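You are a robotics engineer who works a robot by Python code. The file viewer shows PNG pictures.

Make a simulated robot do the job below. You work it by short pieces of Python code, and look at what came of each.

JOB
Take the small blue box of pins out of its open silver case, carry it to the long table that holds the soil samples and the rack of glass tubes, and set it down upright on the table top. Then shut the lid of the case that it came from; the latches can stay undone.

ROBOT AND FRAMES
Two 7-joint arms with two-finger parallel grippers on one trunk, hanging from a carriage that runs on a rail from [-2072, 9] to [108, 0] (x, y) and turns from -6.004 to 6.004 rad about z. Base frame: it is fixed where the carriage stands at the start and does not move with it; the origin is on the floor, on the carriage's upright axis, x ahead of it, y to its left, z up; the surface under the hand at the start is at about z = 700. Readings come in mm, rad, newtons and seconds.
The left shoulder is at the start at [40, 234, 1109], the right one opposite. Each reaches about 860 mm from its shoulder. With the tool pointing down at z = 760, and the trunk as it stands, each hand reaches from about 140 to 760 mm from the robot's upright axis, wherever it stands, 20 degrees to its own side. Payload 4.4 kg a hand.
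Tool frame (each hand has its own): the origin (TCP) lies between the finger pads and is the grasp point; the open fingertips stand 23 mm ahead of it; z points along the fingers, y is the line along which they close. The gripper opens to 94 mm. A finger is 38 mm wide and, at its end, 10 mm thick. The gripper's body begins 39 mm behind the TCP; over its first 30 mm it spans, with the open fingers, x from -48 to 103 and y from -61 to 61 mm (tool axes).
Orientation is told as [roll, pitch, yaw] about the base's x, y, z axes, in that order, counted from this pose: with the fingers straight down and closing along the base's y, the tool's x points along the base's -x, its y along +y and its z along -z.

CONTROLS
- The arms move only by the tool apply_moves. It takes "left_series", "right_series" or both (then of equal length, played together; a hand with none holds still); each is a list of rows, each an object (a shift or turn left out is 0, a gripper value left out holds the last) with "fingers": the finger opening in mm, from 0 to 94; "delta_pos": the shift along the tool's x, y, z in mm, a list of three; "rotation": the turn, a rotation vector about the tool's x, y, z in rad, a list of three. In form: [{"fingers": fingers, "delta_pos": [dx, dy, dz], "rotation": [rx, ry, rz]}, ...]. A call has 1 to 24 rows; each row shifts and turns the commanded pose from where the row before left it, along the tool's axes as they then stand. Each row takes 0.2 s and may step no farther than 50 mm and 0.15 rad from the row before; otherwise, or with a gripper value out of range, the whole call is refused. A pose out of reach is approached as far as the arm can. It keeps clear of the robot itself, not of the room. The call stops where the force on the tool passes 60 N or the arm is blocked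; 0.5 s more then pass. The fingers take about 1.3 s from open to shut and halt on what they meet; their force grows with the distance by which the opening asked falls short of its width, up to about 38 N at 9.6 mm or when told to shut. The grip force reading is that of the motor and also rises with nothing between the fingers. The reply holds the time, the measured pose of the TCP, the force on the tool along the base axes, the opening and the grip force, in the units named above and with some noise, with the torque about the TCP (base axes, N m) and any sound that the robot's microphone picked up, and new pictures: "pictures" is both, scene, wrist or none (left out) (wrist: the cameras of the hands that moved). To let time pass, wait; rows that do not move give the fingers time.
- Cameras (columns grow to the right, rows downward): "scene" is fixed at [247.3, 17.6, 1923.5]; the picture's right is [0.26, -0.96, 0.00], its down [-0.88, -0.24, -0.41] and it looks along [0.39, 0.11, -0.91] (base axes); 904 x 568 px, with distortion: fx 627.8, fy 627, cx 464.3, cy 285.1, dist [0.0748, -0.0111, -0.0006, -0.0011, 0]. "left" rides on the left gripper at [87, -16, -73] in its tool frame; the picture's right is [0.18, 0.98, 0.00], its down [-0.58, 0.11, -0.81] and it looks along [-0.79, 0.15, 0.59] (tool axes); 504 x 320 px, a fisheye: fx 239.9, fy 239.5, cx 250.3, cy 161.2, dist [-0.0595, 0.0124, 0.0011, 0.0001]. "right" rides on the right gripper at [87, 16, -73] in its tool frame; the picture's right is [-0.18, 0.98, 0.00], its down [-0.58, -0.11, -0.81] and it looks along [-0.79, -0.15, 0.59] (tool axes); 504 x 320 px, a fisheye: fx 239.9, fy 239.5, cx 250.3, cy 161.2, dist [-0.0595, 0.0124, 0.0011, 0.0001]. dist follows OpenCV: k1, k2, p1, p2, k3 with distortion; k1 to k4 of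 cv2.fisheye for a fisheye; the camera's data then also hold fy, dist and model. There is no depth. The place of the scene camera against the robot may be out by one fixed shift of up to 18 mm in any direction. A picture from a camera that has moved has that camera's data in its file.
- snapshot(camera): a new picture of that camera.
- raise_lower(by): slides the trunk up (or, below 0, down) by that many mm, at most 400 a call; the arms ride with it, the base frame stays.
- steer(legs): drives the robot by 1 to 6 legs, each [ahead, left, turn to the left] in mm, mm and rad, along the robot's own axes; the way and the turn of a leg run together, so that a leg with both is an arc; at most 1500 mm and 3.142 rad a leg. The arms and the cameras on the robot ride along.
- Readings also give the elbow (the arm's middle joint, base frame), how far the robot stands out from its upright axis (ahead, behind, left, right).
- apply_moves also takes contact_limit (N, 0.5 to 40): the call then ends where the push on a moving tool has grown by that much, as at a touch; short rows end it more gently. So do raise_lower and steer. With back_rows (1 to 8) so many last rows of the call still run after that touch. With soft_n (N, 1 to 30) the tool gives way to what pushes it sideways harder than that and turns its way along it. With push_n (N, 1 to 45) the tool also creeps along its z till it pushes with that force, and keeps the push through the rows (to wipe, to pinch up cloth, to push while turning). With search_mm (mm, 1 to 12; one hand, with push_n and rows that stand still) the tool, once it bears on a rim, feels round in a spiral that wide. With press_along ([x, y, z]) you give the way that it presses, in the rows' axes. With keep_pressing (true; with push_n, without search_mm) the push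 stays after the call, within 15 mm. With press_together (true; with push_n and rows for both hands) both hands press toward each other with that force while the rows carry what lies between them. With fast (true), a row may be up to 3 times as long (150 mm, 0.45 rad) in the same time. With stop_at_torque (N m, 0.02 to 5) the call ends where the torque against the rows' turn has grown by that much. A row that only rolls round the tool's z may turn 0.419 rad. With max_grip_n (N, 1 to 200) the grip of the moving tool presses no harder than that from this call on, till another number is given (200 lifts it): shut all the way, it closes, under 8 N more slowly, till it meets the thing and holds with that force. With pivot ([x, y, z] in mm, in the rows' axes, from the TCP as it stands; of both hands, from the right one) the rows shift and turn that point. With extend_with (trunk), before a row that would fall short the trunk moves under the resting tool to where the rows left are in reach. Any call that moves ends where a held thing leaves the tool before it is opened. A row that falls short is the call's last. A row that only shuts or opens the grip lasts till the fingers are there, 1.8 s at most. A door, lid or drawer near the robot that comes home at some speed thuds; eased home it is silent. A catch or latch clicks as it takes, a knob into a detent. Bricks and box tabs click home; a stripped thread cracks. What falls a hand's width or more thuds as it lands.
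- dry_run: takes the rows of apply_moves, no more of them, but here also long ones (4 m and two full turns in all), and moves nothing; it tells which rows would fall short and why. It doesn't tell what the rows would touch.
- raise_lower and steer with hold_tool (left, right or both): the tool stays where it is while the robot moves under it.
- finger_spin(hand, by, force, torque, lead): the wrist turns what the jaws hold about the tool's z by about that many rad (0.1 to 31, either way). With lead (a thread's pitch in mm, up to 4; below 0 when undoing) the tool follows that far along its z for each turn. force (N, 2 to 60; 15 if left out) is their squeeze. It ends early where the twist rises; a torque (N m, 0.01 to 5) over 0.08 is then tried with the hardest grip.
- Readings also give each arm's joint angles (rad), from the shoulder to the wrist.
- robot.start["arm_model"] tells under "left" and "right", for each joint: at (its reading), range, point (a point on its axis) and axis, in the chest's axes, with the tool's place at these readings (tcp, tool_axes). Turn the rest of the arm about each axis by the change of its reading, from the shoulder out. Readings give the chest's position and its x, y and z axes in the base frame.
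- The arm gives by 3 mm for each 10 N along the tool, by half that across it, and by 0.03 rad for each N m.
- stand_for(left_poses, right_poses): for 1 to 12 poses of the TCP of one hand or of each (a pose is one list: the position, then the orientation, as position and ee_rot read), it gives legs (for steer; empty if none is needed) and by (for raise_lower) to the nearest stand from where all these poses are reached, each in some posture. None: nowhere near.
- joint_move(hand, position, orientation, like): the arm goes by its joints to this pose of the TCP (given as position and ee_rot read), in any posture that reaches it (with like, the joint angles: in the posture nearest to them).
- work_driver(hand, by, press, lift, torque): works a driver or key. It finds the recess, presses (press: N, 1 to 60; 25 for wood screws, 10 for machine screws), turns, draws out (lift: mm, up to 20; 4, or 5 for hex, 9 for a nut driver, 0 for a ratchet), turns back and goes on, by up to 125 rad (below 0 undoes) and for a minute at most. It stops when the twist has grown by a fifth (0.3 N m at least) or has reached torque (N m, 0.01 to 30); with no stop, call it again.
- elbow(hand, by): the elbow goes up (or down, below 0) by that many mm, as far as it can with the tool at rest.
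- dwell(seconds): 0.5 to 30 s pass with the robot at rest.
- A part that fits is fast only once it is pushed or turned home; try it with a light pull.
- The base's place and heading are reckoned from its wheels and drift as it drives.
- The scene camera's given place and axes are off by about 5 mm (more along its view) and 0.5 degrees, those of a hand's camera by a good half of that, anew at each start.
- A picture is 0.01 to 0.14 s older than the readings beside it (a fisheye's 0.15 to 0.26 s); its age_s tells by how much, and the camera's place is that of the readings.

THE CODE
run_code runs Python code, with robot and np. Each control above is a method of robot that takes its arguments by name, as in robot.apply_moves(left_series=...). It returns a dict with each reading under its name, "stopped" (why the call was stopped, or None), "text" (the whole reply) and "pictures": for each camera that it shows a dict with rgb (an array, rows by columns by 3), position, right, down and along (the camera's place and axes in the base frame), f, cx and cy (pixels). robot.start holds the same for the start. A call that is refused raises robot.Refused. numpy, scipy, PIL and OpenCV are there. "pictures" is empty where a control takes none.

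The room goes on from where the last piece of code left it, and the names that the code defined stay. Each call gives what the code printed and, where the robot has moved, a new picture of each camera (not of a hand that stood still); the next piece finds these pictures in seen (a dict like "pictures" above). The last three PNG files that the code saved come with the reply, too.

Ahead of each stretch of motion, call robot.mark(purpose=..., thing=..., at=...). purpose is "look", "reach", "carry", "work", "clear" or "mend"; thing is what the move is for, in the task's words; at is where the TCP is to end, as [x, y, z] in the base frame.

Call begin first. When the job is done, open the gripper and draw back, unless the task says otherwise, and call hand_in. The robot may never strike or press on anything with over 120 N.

Request:
begin()

```text
The code runs in /workdir/runs/start0.
time: 0.0
left_position: [584.0, 212.6, 1327.4]
left_ee_rot: [-0.001, 0.001, 0.0]
left_force: [-0.4, -0.4, 0.8]
left_ft_torque: [-0.01, -0.02, -0.01]
left_gripper_width: 93.7
left_gripper_force: 0.1
left_joint angles: [2.272, 0.349, -1.813, 0.846, 2.07, -2.011, 0.529]
left_elbow: [321.1, 334.6, 1335.9]
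right_position: [599.3, -193.0, 1327.8]
right_ee_rot: [0.0, 0.001, 0.0]
right_force: [-0.2, 0.2, -0.1]
right_ft_torque: [0.01, 0.01, 0.03]
right_gripper_width: 93.8
right_gripper_force: 0.0
right_joint angles: [2.255, 0.262, -1.845, 0.719, -1.061, 2.011, -2.66]
right_elbow: [332.6, -300.8, 1335.6]
trunk travel left (down, up): [-246.0, 524.0]
robot x, y, heading: [0.6, 0.8, 0.0]
stands out: [653.0, 94.0, 410.0, 379.0]
chest position: [0.6, -0.8, 1109.3]
chest axes: [[1.0, 0.0, 0.0], [0.0, 1.0, 0.0], [0.0, 0.0, 1.0]]
at 0 s; pictures: scene, right, left
```

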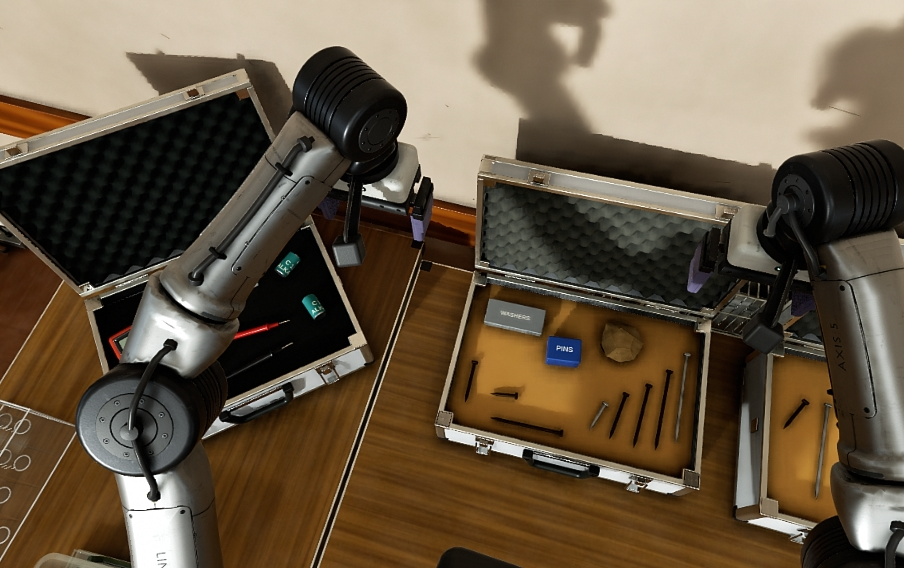

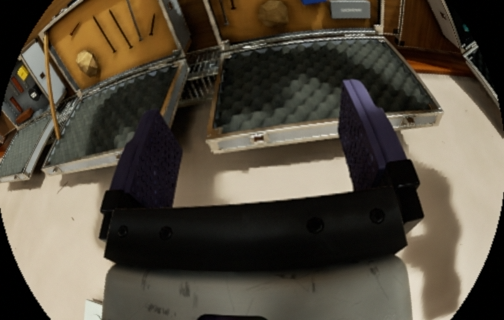

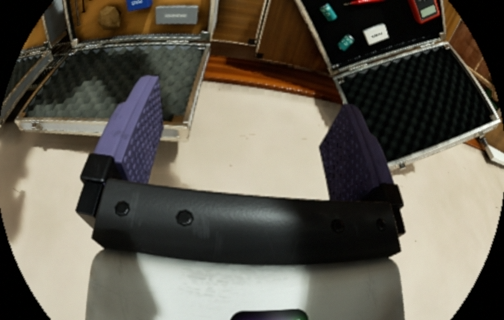

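```python
import numpy as np, cv2, pprint
from PIL import Image
s=robot.start
print(s.keys())
for k,v in s.items():
    if k not in('pictures',):
        print(k, ':', v)
for k,p in s['pictures'].items():
    print(k,{a:(b if a!='rgb' else b.shape) for a,b in p.items()})
print([m for m in dir(robot) if not m.startswith('_')])
im=Image.fromarray(s['pictures']['scene']['rgb'])
im.resize((1808,1136),Image.LANCZOS).save('s0.png')
im.crop((420,130,780,520)).resize((1440,1560),Image.LANCZOS).save('s0c.png')
```

```text
dict_keys(['stopped', 'text', 'time', 'left_position', 'left_ee_rot', 'left_force', 'left_ft_torque', 'left_gripper_width', 'left_gripper_force', 'left_joint angles', 'left_elbow', 'right_position', 'right_ee_rot', 'right_force', 'right_ft_torque', 'right_gripper_width', 'right_gripper_force', 'right_joint angles', 'right_elbow', 'trunk travel left (down, up)', 'robot x, y, heading', 'stands out', 'chest position', 'chest axes', 'pictures', 'arm_model'])
stopped : None
text : time: 0.0
left_position: [584.0, 212.6, 1327.4]
left_ee_rot: [-0.001, 0.001, 0.0]
left_force: [-0.4, -0.4, 0.8]
left_ft_torque: [-0.01, -0.02, -0.01]
left_gripper_width: 93.7
left_gripper_force: 0.1
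left_joint angles: [2.272, 0.349, -1.813, 0.846, 2.07, -2.011, 0.529]
left_elbow: [321.1, 334.6, 1335.9]
right_position: [599.3, -193.0, 1327.8]
right_ee_rot: [0.0, 0.001, 0.0]
right_force: [-0.2, 0.2, -0.1]
right_ft_torque: [0.01, 0.01, 0.03]
right_gripper_width: 93.8
right_gripper_force: 0.0
right_joint angles: [2.255, 0.262, -1.845, 0.719, -1.061, 2.011, -2.66]
right_elbow: [332.6, -300.8, 1335.6]
trunk travel left (down, up): [-246.0, 524.0]
robot x, y, heading: [0.6, 0.8, 0.0]
stands out: [653.0, 94.0, 410.0, 379.0]
chest position: [0.6, -0.8, 1109.3]
chest axes: [[1.0, 0.0, 0.0], [0.0, 1.0, 0.0], [0.0, 0.0, 1.0]]
time : 0.0
left_position : [584.0, 212.6, 1327.4]
left_ee_rot : [-0.001, 0.001, 0.0]
left_force : [-0.4, -0.4, 0.8]
left_ft_torque : [-0.01, -0.02, -0.01]
left_gripper_width : 93.7
left_gripper_force : 0.1
left_joint angles : [2.272, 0.349, -1.813, 0.846, 2.07, -2.011, 0.529]
left_elbow : [321.1, 334.6, 1335.9]
right_position : [599.3, -193.0, 1327.8]
right_ee_rot : [0.0, 0.001, 0.0]
right_force : [-0.2, 0.2, -0.1]
right_ft_torque : [0.01, 0.01, 0.03]
right_gripper_width : 93.8
right_gripper_force : 0.0
right_joint angles : [2.255, 0.262, -1.845, 0.719, -1.061, 2.011, -2.66]
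right_elbow : [332.6, -300.8, 1335.6]
trunk travel left (down, up) : [-246.0, 524.0]
robot x, y, heading : [0.6, 0.8, 0.0]
stands out : [653.0, 94.0, 410.0, 379.0]
chest position : [0.6, -0.8, 1109.3]
chest axes : [[1.0, 0.0, 0.0], [0.0, 1.0, 0.0], [0.0, 0.0, 1.0]]
arm_model : {'left': {'at': [2.27259, 0.34854, -1.8127, 0.84666, 2.07083, -2.0101, 0.52971], 'range': [[-1.15192, 2.96706], [-0.40143, 2.56563], [-2.56563, 2.56563], [0.03491, 2.51327], [-2.86234, 2.86234], [-2.00713, 2.00713], [-3.00197, 3.00197]], 'point': [[40.0, 161.4, 0.0], [40.0, 234.4, 0.0], [120.6, 272.7, 68.2], [321.6, 333.7, 228.2], [411.3, 313.0, 286.1], [584.2, 211.7, 380.2], [584.2, 211.7, 325.2]], 'axis': [[0.0, -1.0, 0.0], [-0.6456, 0.0, 0.7637], [-0.7178, -0.3414, -0.6068], [0.5643, 0.2252, -0.7943], [-0.781, 0.4573, -0.4253], [-0.5052, -0.863, 0.0], [0.0, 0.0, 1.0]], 'slides': [False, False, False, False, False, False, False], 'tcp': [584.2, 211.8, 218.2], 'tool_axes': [[-1.0, 0.0, 0.0], [0.0, 1.0, 0.0], [0.0, 0.0, -1.0]]}, 'right': {'at': [2.25514, 0.26093, -1.84411, 0.71977, -1.06116, 2.00992, -2.66023], 'range': [[-1.15192, 2.96706], [-0.40143, 2.56563], [-2.56563, 2.56563], [0.03491, 2.51327], [-2.86234, 2.86234], [-2.00713, 2.00713], [-3.00197, 3.00197]], 'point': [[40.0, -161.4, 0.0], [40.0, -234.3, 0.0], [124.1, -263.3, 68.6], [331.7, -301.9, 227.1], [422.1, -285.4, 285.2], [599.7, -192.6, 379.3], [599.7, -192.6, 324.3]], 'axis': [[0.0, -1.0, 0.0], [0.6322, 0.0, -0.7748], [0.7486, -0.258, 0.6108], [-0.5548, 0.2607, 0.7901], [0.8022, 0.4193, 0.425], [-0.4631, 0.8863, -0.0002], [-0.0001, -0.0003, -1.0]], 'slides': [False, False, False, False, False, False, False], 'tcp': [599.7, -192.7, 217.3], 'tool_axes': [[-1.0, -0.0002, 0.0001], [-0.0002, 1.0, -0.0003], [-0.0001, -0.0003, -1.0]]}}
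scene {'position': array([ 247.3,   17.6, 1923.5]), 'right': array([ 0.2633, -0.9647,  0.    ]), 'down': array([-0.881 , -0.2404, -0.4074]), 'along': array([ 0.393 ,  0.1073, -0.9133]), 'f': 627.8, 'cx': 464.3, 'cy': 285.1, 'fy': 627.0, 'dist': array([ 0.0748, -0.0111, -0.0006, -0.0011,  0.    ]), 'model': 'radial', 'age_s': 0.105, 'rgb': (568, 904, 3)}
right {'position': array([ 513.7, -177.5, 1400.3]), 'right': array([ 1.865e-01,  9.824e-01, -7.000e-04]), 'down': array([ 0.5811, -0.1097,  0.8064]), 'along': array([ 0.7922, -0.1508, -0.5913]), 'f': 239.9, 'cx': 250.3, 'cy': 161.2, 'fy': 239.5, 'dist': array([-0.0595,  0.0124,  0.0011,  0.0001]), 'model': 'fisheye', 'age_s': 0.26, 'rgb': (320, 504, 3)}
left {'position': array([ 497.1,  194. , 1400.8]), 'right': array([-1.826e-01,  9.832e-01, -7.000e-04]), 'down': array([0.581 , 0.1085, 0.8066]), 'along': array([ 0.7931,  0.147 , -0.591 ]), 'f': 239.9, 'cx': 250.3, 'cy': 161.2, 'fy': 239.5, 'dist': array([-0.0595,  0.0124,  0.0011,  0.0001]), 'model': 'fisheye', 'age_s': 0.163, 'rgb': (320, 504, 3)}
['Refused', 'start']
at 0 s; pictures: s0.png, s0c.png
```

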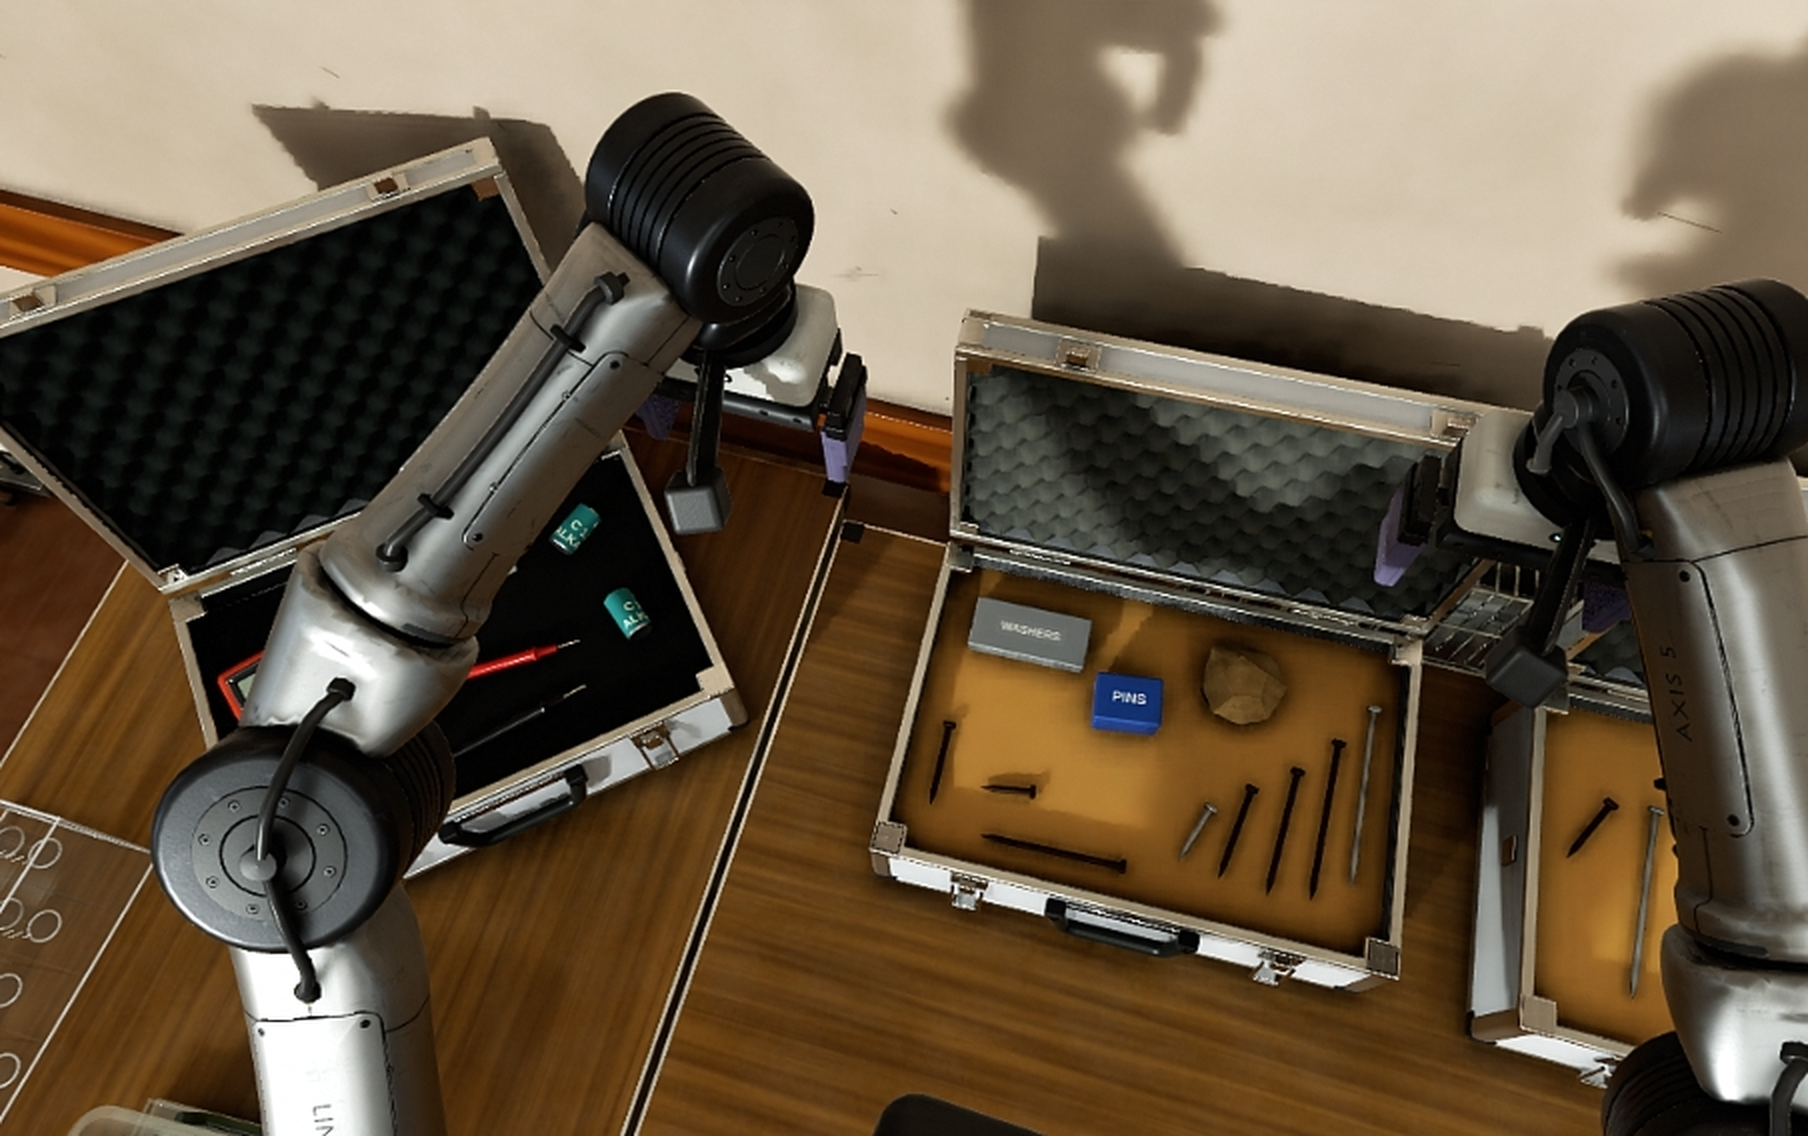

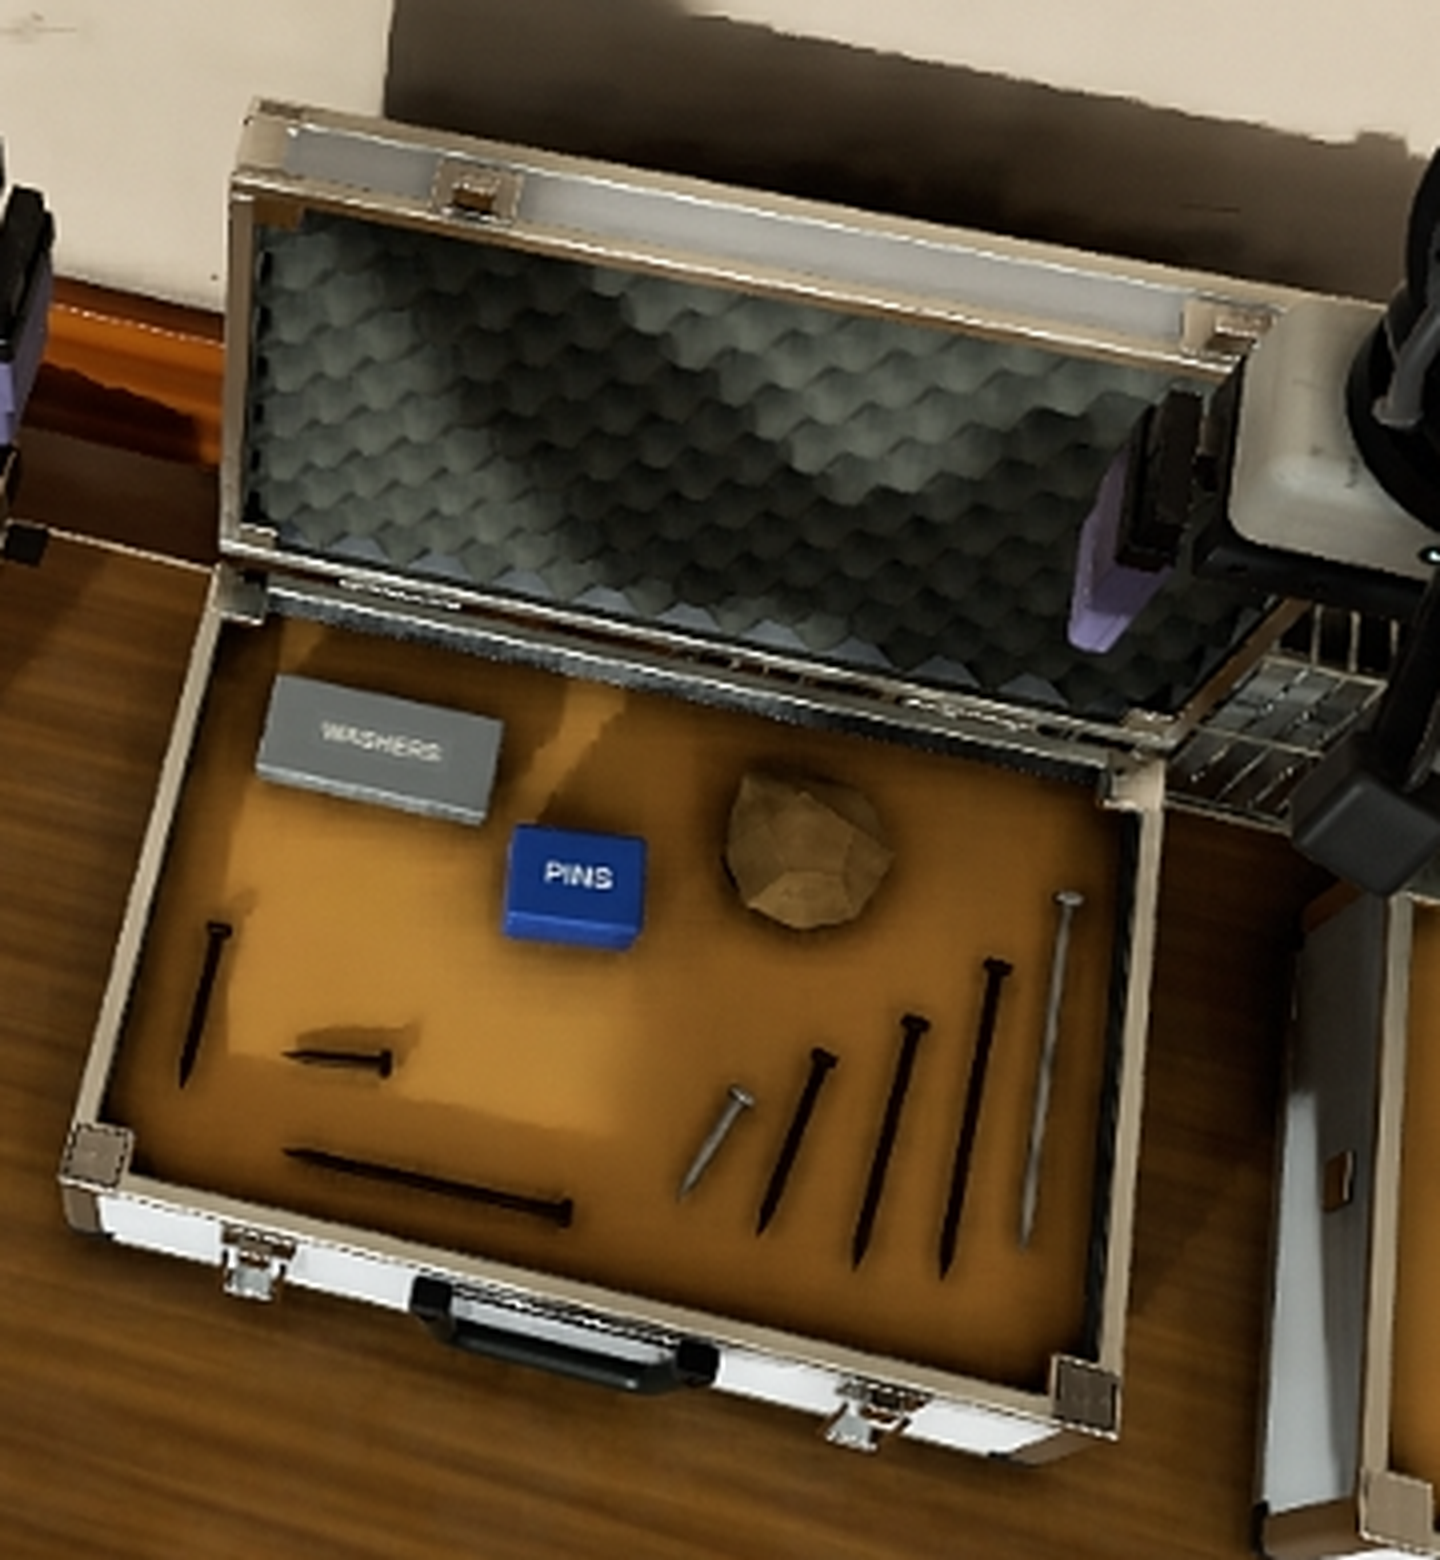

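```python
from scipy.spatial.transform import Rotation as Rot
def K(p): return np.array([[p['f'],0,p['cx']],[0,p.get('fy',p['f']),p['cy']],[0,0,1.]])
def Rc(p): return np.stack([p['right'],p['down'],p['along']],1)
def ray(p,u,v):
    pt=np.array([[[u,v]]],float)
    if p['model']=='fisheye': n=cv2.fisheye.undistortPoints(pt,K(p),np.array(p['dist'],float).reshape(4,1))[0,0]
    else: n=cv2.undistortPoints(pt,K(p),np.array(p['dist'],float))[0,0]
    d=Rc(p)@np.array([n[0],n[1],1.]); return np.array(p['position'],float), d/np.linalg.norm(d)
def atz(p,u,v,z):
    o,d=ray(p,u,v); return o+d*(z-o[2])/d[2]
def proj(p,X):
    X=np.atleast_2d(np.array(X,float)); c=(X-p['position'])@Rc(p)
    if p['model']=='fisheye':
        r=np.hypot(c[:,0],c[:,1]); th=np.arctan2(r,c[:,2]); k=p['dist']
        td=th*(1+k[0]*th**2+k[1]*th**4+k[2]*th**6+k[3]*th**8)
        return np.stack([p['cx']+p['f']*td*c[:,0]/np.maximum(r,1e-9),p['cy']+p['fy']*td*c[:,1]/np.maximum(r,1e-9)],1)
    return cv2.projectPoints(c,np.zeros(3),np.zeros(3),K(p),np.array(p['dist'],float))[0][:,0]
def tri(obs):
    A=np.zeros((3,3));b=np.zeros(3);rs=[]
    for p,u,v in obs:
        o,d=ray(p,u,v);M=np.eye(3)-np.outer(d,d);A+=M;b+=M@o;rs.append((o,M))
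    X=np.linalg.solve(A,b)
    return X.round(1),[round(float(np.linalg.norm(M@(X-o))),1) for o,M in rs]
def crop(p,box,sc,name,grid=None,pts=None):
    rgb=p['rgb'] if isinstance(p,dict) else p
    x0,y0,x1,y1=box
    a=np.array(Image.fromarray(rgb).crop(box).resize(((x1-x0)*sc,(y1-y0)*sc),Image.BICUBIC))
    if grid:
        for x in range((x0//grid+1)*grid,x1,grid):
            X=int((x-x0+.5)*sc); cv2.line(a,(X,0),(X,12),(0,255,0),1); cv2.putText(a,str(x),(X-12,26),0,.42,(0,255,0),1)
            for y in range((y0//grid+1)*grid,y1,grid): cv2.circle(a,(X,int((y-y0+.5)*sc)),1,(0,255,0),-1)
        for y in range((y0//grid+1)*grid,y1,grid):
            Y=int((y-y0+.5)*sc); cv2.line(a,(0,Y),(12,Y),(0,255,0),1); cv2.putText(a,str(y),(14,Y+4),0,.42,(0,255,0),1)
    if pts is not None:
        for u,v in pts: cv2.drawMarker(a,(int((u-x0+.5)*sc),int((v-y0+.5)*sc)),(255,0,0),cv2.MARKER_CROSS,12,1)
    Image.fromarray(a).save(name)
P0=robot.start['pictures']
crop(P0['right'],(0,0,504,200),3,'r0.png',20)
crop(P0['left'],(0,0,504,200),3,'l0.png',20)
crop(P0['scene'],(420,140,780,510),4,'s0c.png',20)
```

```text
at 0 s; pictures: r0.png, l0.png, s0c.png
```

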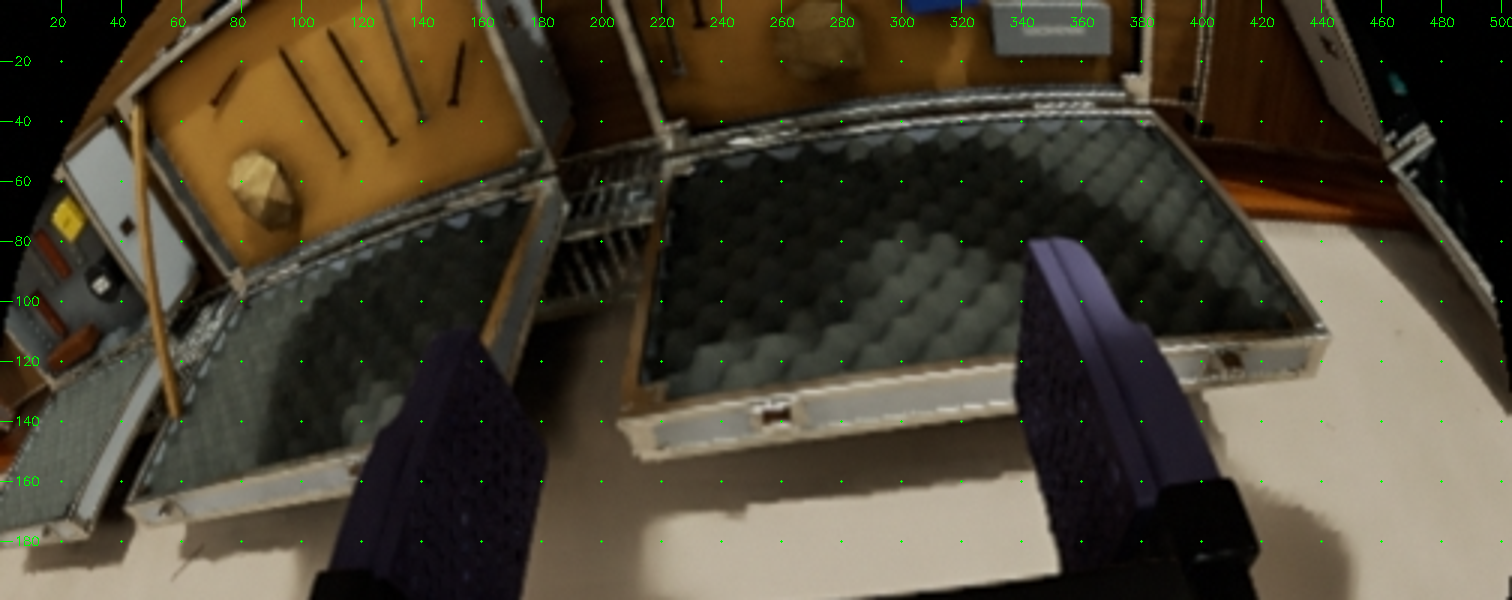

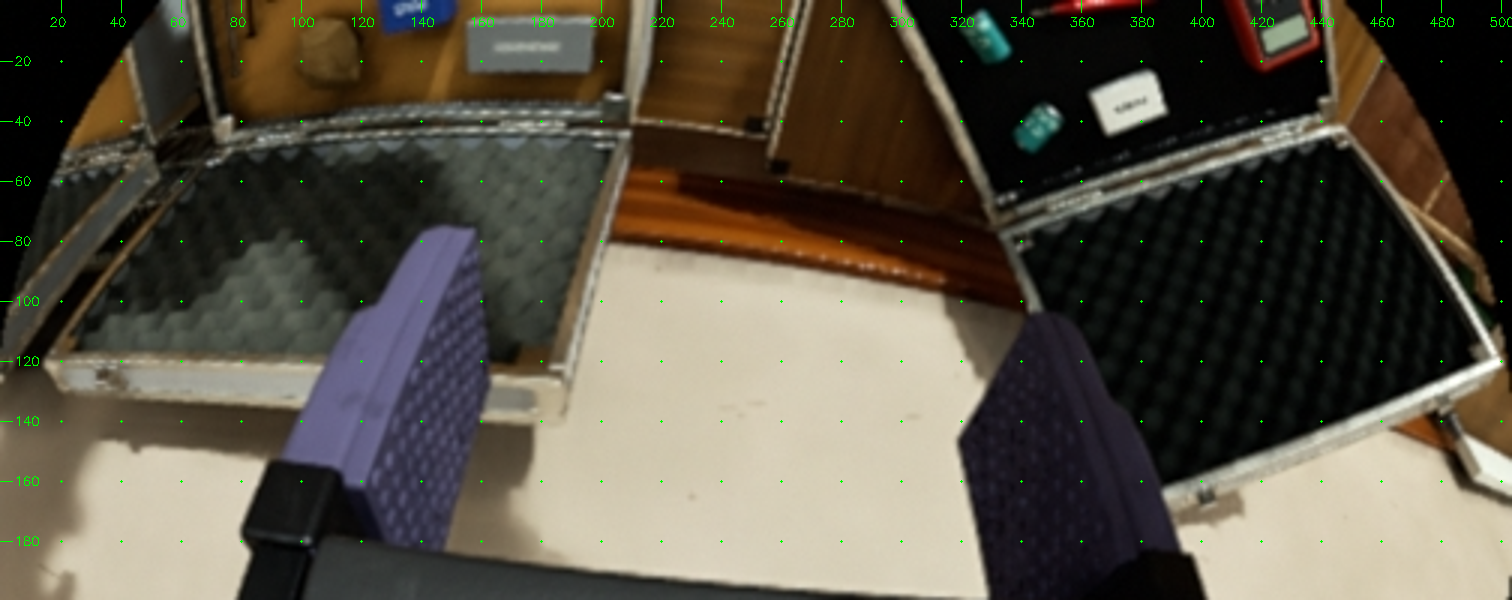

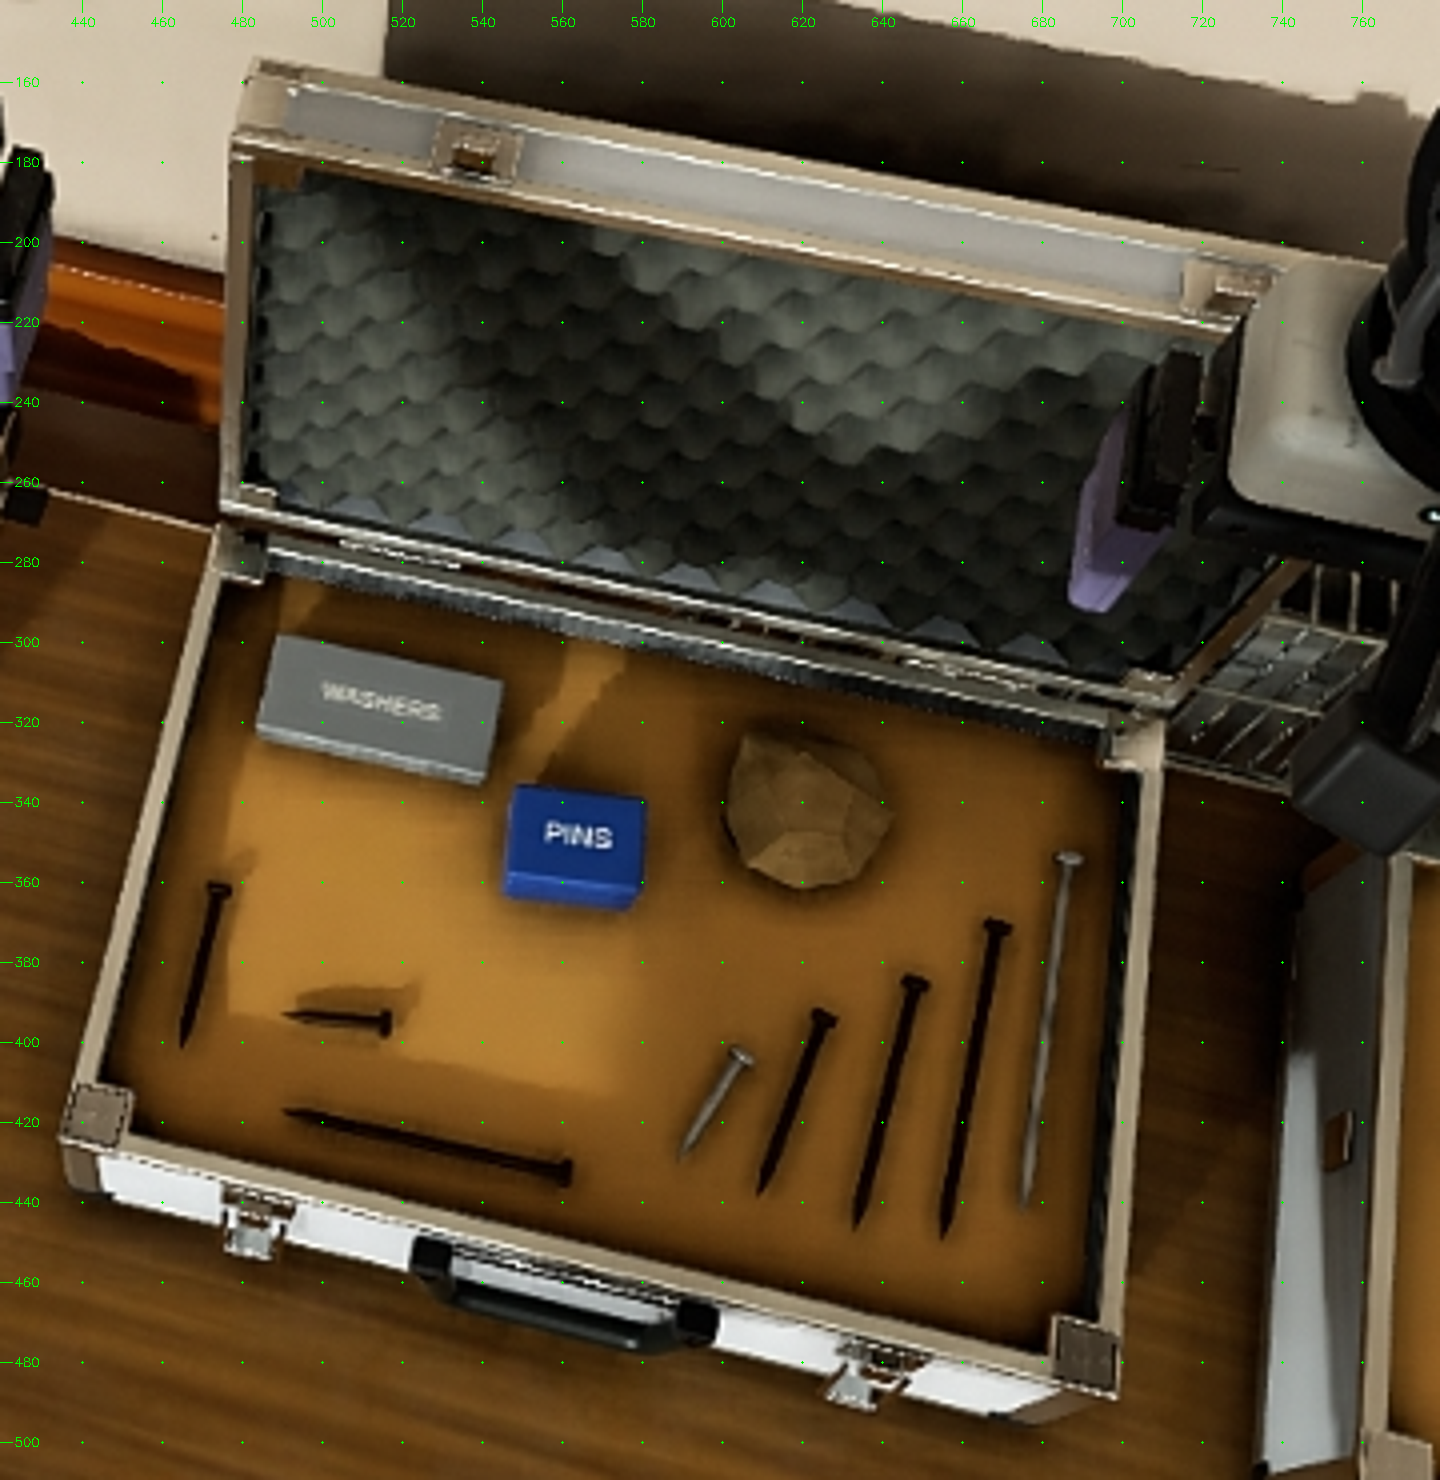

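```python
S,R_,L_=P0['scene'],P0['right'],P0['left']
print('lid top-left inner corner',tri([(S,477,176),(R_,442.5,110),(L_,189,124)]), tri([(R_,442.5,110),(L_,189,124)]))
print('lid top-left outer corner',tri([(S,483,155),(R_,437,125),(L_,187,140)]), tri([(R_,437,125),(L_,187,140)]))
print('lid top-right inner',tri([(R_,206,139),(L_,14,120)]))
print('lid top-right outer',tri([(R_,213,153),(L_,21,129)]))
print('lid latch L',tri([(S,538,178),(R_,409,120)]))
print('lid latch R',tri([(S,729,212),(R_,258,137.5),(L_,36,126)]))
print('hinge left',tri([(S,474.5,268),(R_,385,35),(L_,210,43)]))
print('hinge right',tri([(S,712,316),(R_,220,51),(L_,71,48)]))
print('washers BL',tri([(S,489,298),(R_,369.5,17),(L_,196.5,23)]),tri([(R_,369.5,17),(L_,196.5,23)]))
print('washers BR',tri([(S,545,310),(R_,331,17.5),(L_,155.5,23.5)]))
print('washers text',tri([(S,515,315),(R_,351,10),(L_,175,15.5)]))
print('pins BR',tri([(S,581,339),(R_,302,3.5),(L_,127,10.5)]))
print('pins BL',tri([(S,548,335.5),(L_,150,8)]))
print('pins text',tri([(S,564,348.5),(L_,136,2)]))
print('table corner',tri([(S,426,266),(R_,395,31),(L_,251,41)]))
for z in (760,770,780,790,800):
    print(z,[atz(S,*q,z).round(0)[:2] for q in [(435,424),(699,488),(711,320),(474,272)]])
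for z in (740,750,760,770):
    print(z,[atz(S,*q,z).round(0)[:2] for q in [(548,335.5),(581,339),(580,360),(546,357)]])
print(atz(S,436,436,700),atz(S,679,496,700))
```

```text
lid top-left inner corner (array([ 776.4,  142. , 1128.4]), [7.6, 5.3, 3.6]) (array([ 782.7,  144.2, 1127.4]), [1.3, 1.3])
lid top-left outer corner (array([ 811.6,  140.1, 1133.9]), [7.4, 6.0, 2.5]) (array([ 818.2,  141.1, 1132.9]), [1.8, 1.8])
lid top-right inner (array([ 791.9, -306. , 1136.8]), [0.6, 0.6])
lid top-right outer (array([ 830.5, -306.5, 1133.9]), [1.8, 1.8])
lid latch L (array([ 782.2,   48.5, 1144.7]), [4.8, 4.8])
lid latch R (array([ 801.6, -221.4, 1137.9]), [6.7, 1.9, 5.0])
hinge left (array([763.6, 138.9, 840.8]), [10.1, 4.1, 6.1])
hinge right (array([ 783.1, -311.4,  828.6]), [4.4, 1.4, 3.5])
washers BL (array([719. ,  97.3, 818.1]), [9.2, 4.7, 4.6]) (array([722.7,  98.3, 820.9]), [0.0, 0.0])
washers BR (array([723.1, -12.6, 818.6]), [9.2, 4.0, 5.3])
washers text (array([698.1,  41. , 821.6]), [10.4, 5.6, 4.9])
pins BR (array([675.8, -87.5, 834.7]), [7.5, 3.2, 4.5])
pins BL (array([677.9, -31.6, 805.5]), [7.9, 7.9])
pins text (array([653.5, -64.5, 823.1]), [7.2, 7.2])
table corner (array([802.8, 252.9, 709.5]), [10.4, 5.8, 4.6])
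760 [array([463., 132.]), array([ 481., -344.]), array([ 803., -332.]), array([782., 143.])]
770 [array([461., 131.]), array([ 479., -341.]), array([ 798., -329.]), array([777., 142.])]
780 [array([460., 130.]), array([ 477., -338.]), array([ 793., -326.]), array([772., 141.])]
790 [array([458., 129.]), array([ 475., -335.]), array([ 789., -323.]), array([768., 140.])]
800 [array([456., 129.]), array([ 473., -332.]), array([ 784., -320.]), array([763., 139.])]
740 [array([694., -33.]), array([704., -98.]), array([ 661., -104.]), array([650., -39.])]
750 [array([691., -33.]), array([701., -97.]), array([ 658., -103.]), array([646., -38.])]
760 [array([687., -32.]), array([697., -96.]), array([ 654., -102.]), array([643., -38.])]
770 [array([683., -32.]), array([693., -95.]), array([ 651., -101.]), array([639., -37.])]
[453.0750417  130.05457719 700.        ] [ 468.70440399 -329.78835669  700.        ]
at 0 s; pictures: none, as the robot has not moved
```

```python
def avg(cam,n=6):
    ps=[robot.snapshot(camera=cam)['pictures'][cam] for i in range(n)]
    p=dict(ps[-1]); p['rgb']=np.mean([q['rgb'].astype(float) for q in ps],0).round().astype(np.uint8)
    for k in('position','right','down','along'): p[k]=np.mean([q[k] for q in ps],0)
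    return p
S=avg('scene');R_=avg('right');L_=avg('left')
print(S['position'],R_['position'],L_['position'])
def gam(p,g=0.6):
    rgb=p['rgb'] if isinstance(p,dict) else p
    return (255*(rgb/255.)**g).astype(np.uint8)
crop(gam(S),(0,330,300,568),5,'a.png',20)
crop(S,(530,320,600,380),16,'b.png',10)
crop(gam(S),(300,440,620,568),4,'c.png',20)
```

```text
[ 247.3   17.6 1923.5] [ 513.7 -177.5 1400.3] [ 497.1  194.  1400.8]
at 0 s; pictures: a.png, b.png, c.png
```

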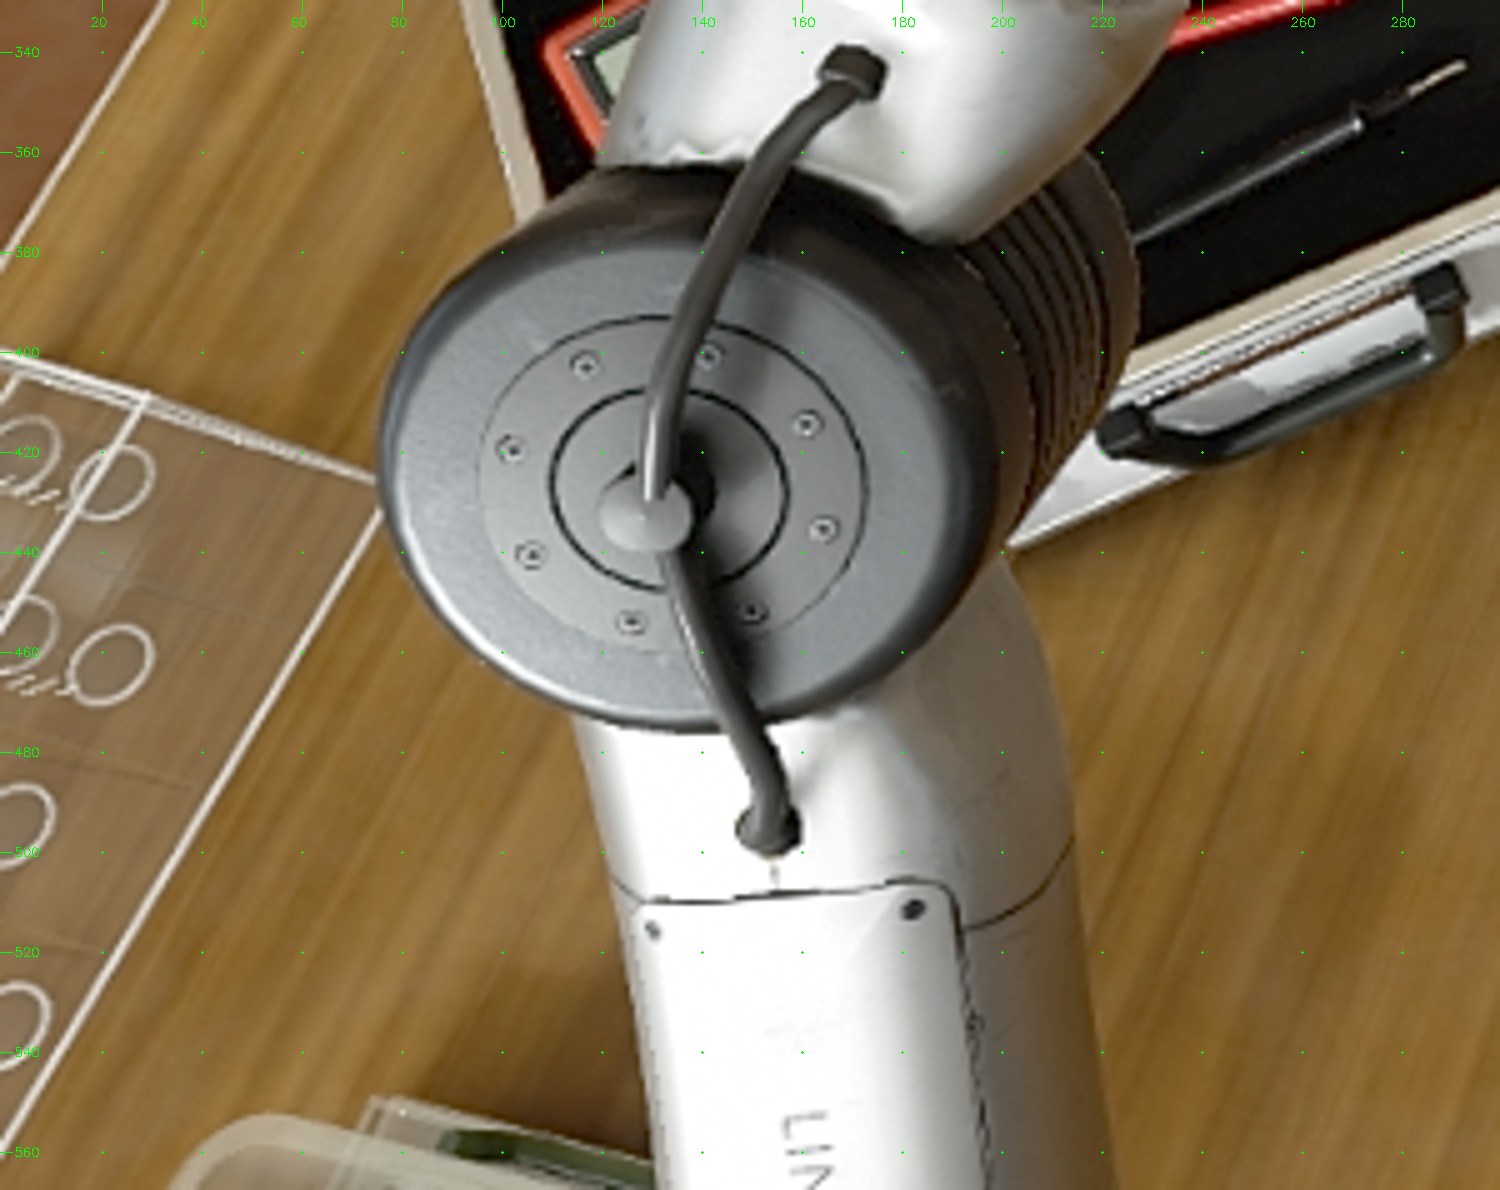

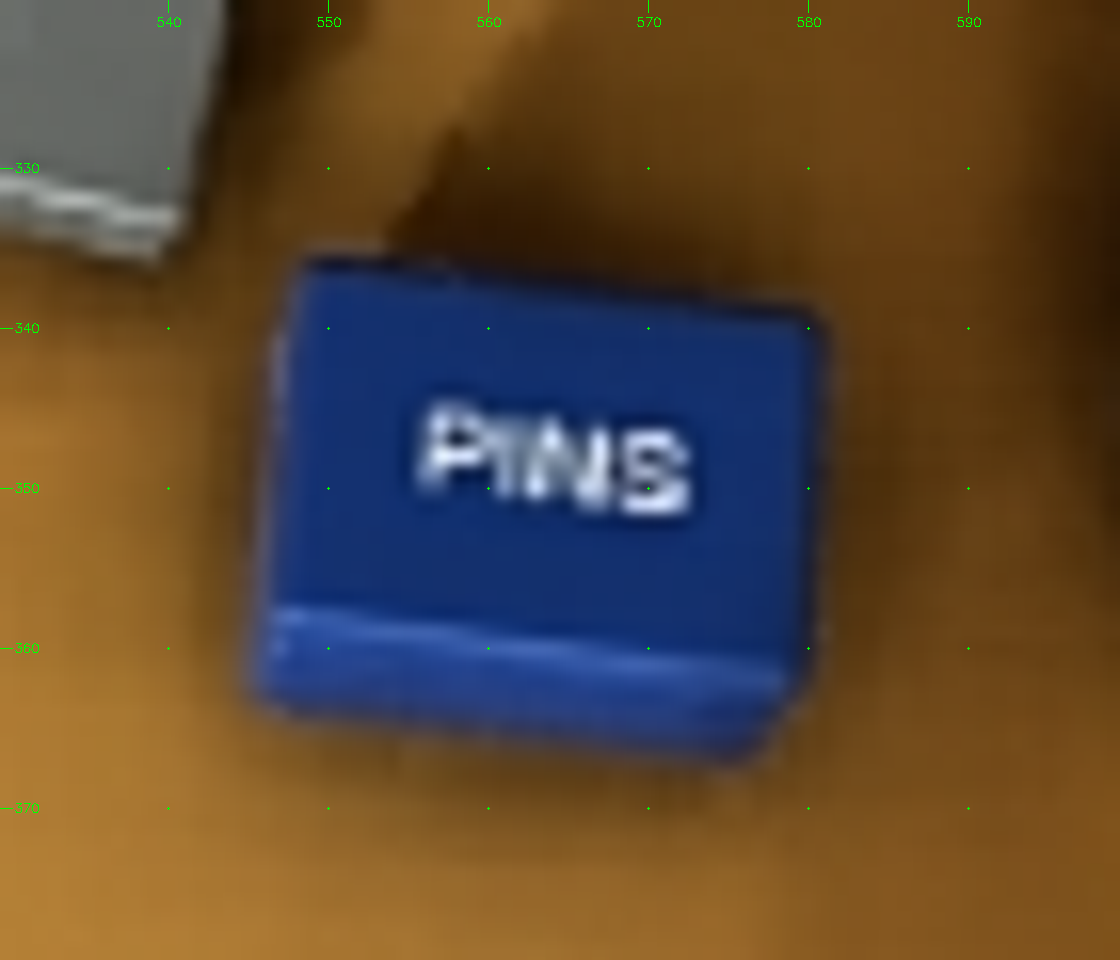

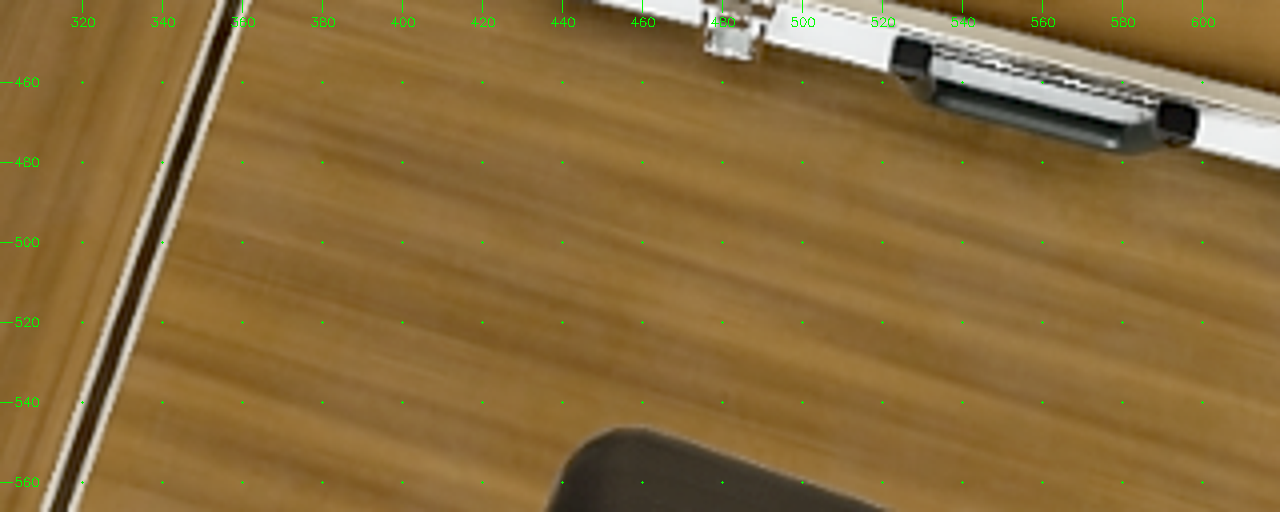

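```python
crop(gam(R_,.7),(280,0,450,135),9,'a.png',10)
crop(gam(L_,.7),(110,0,280,150),9,'b.png',10)
crop(gam(S,.8),(410,140,600,380),6,'c.png',10)
```

```text
at 0 s; pictures: a.png, b.png, c.png
```

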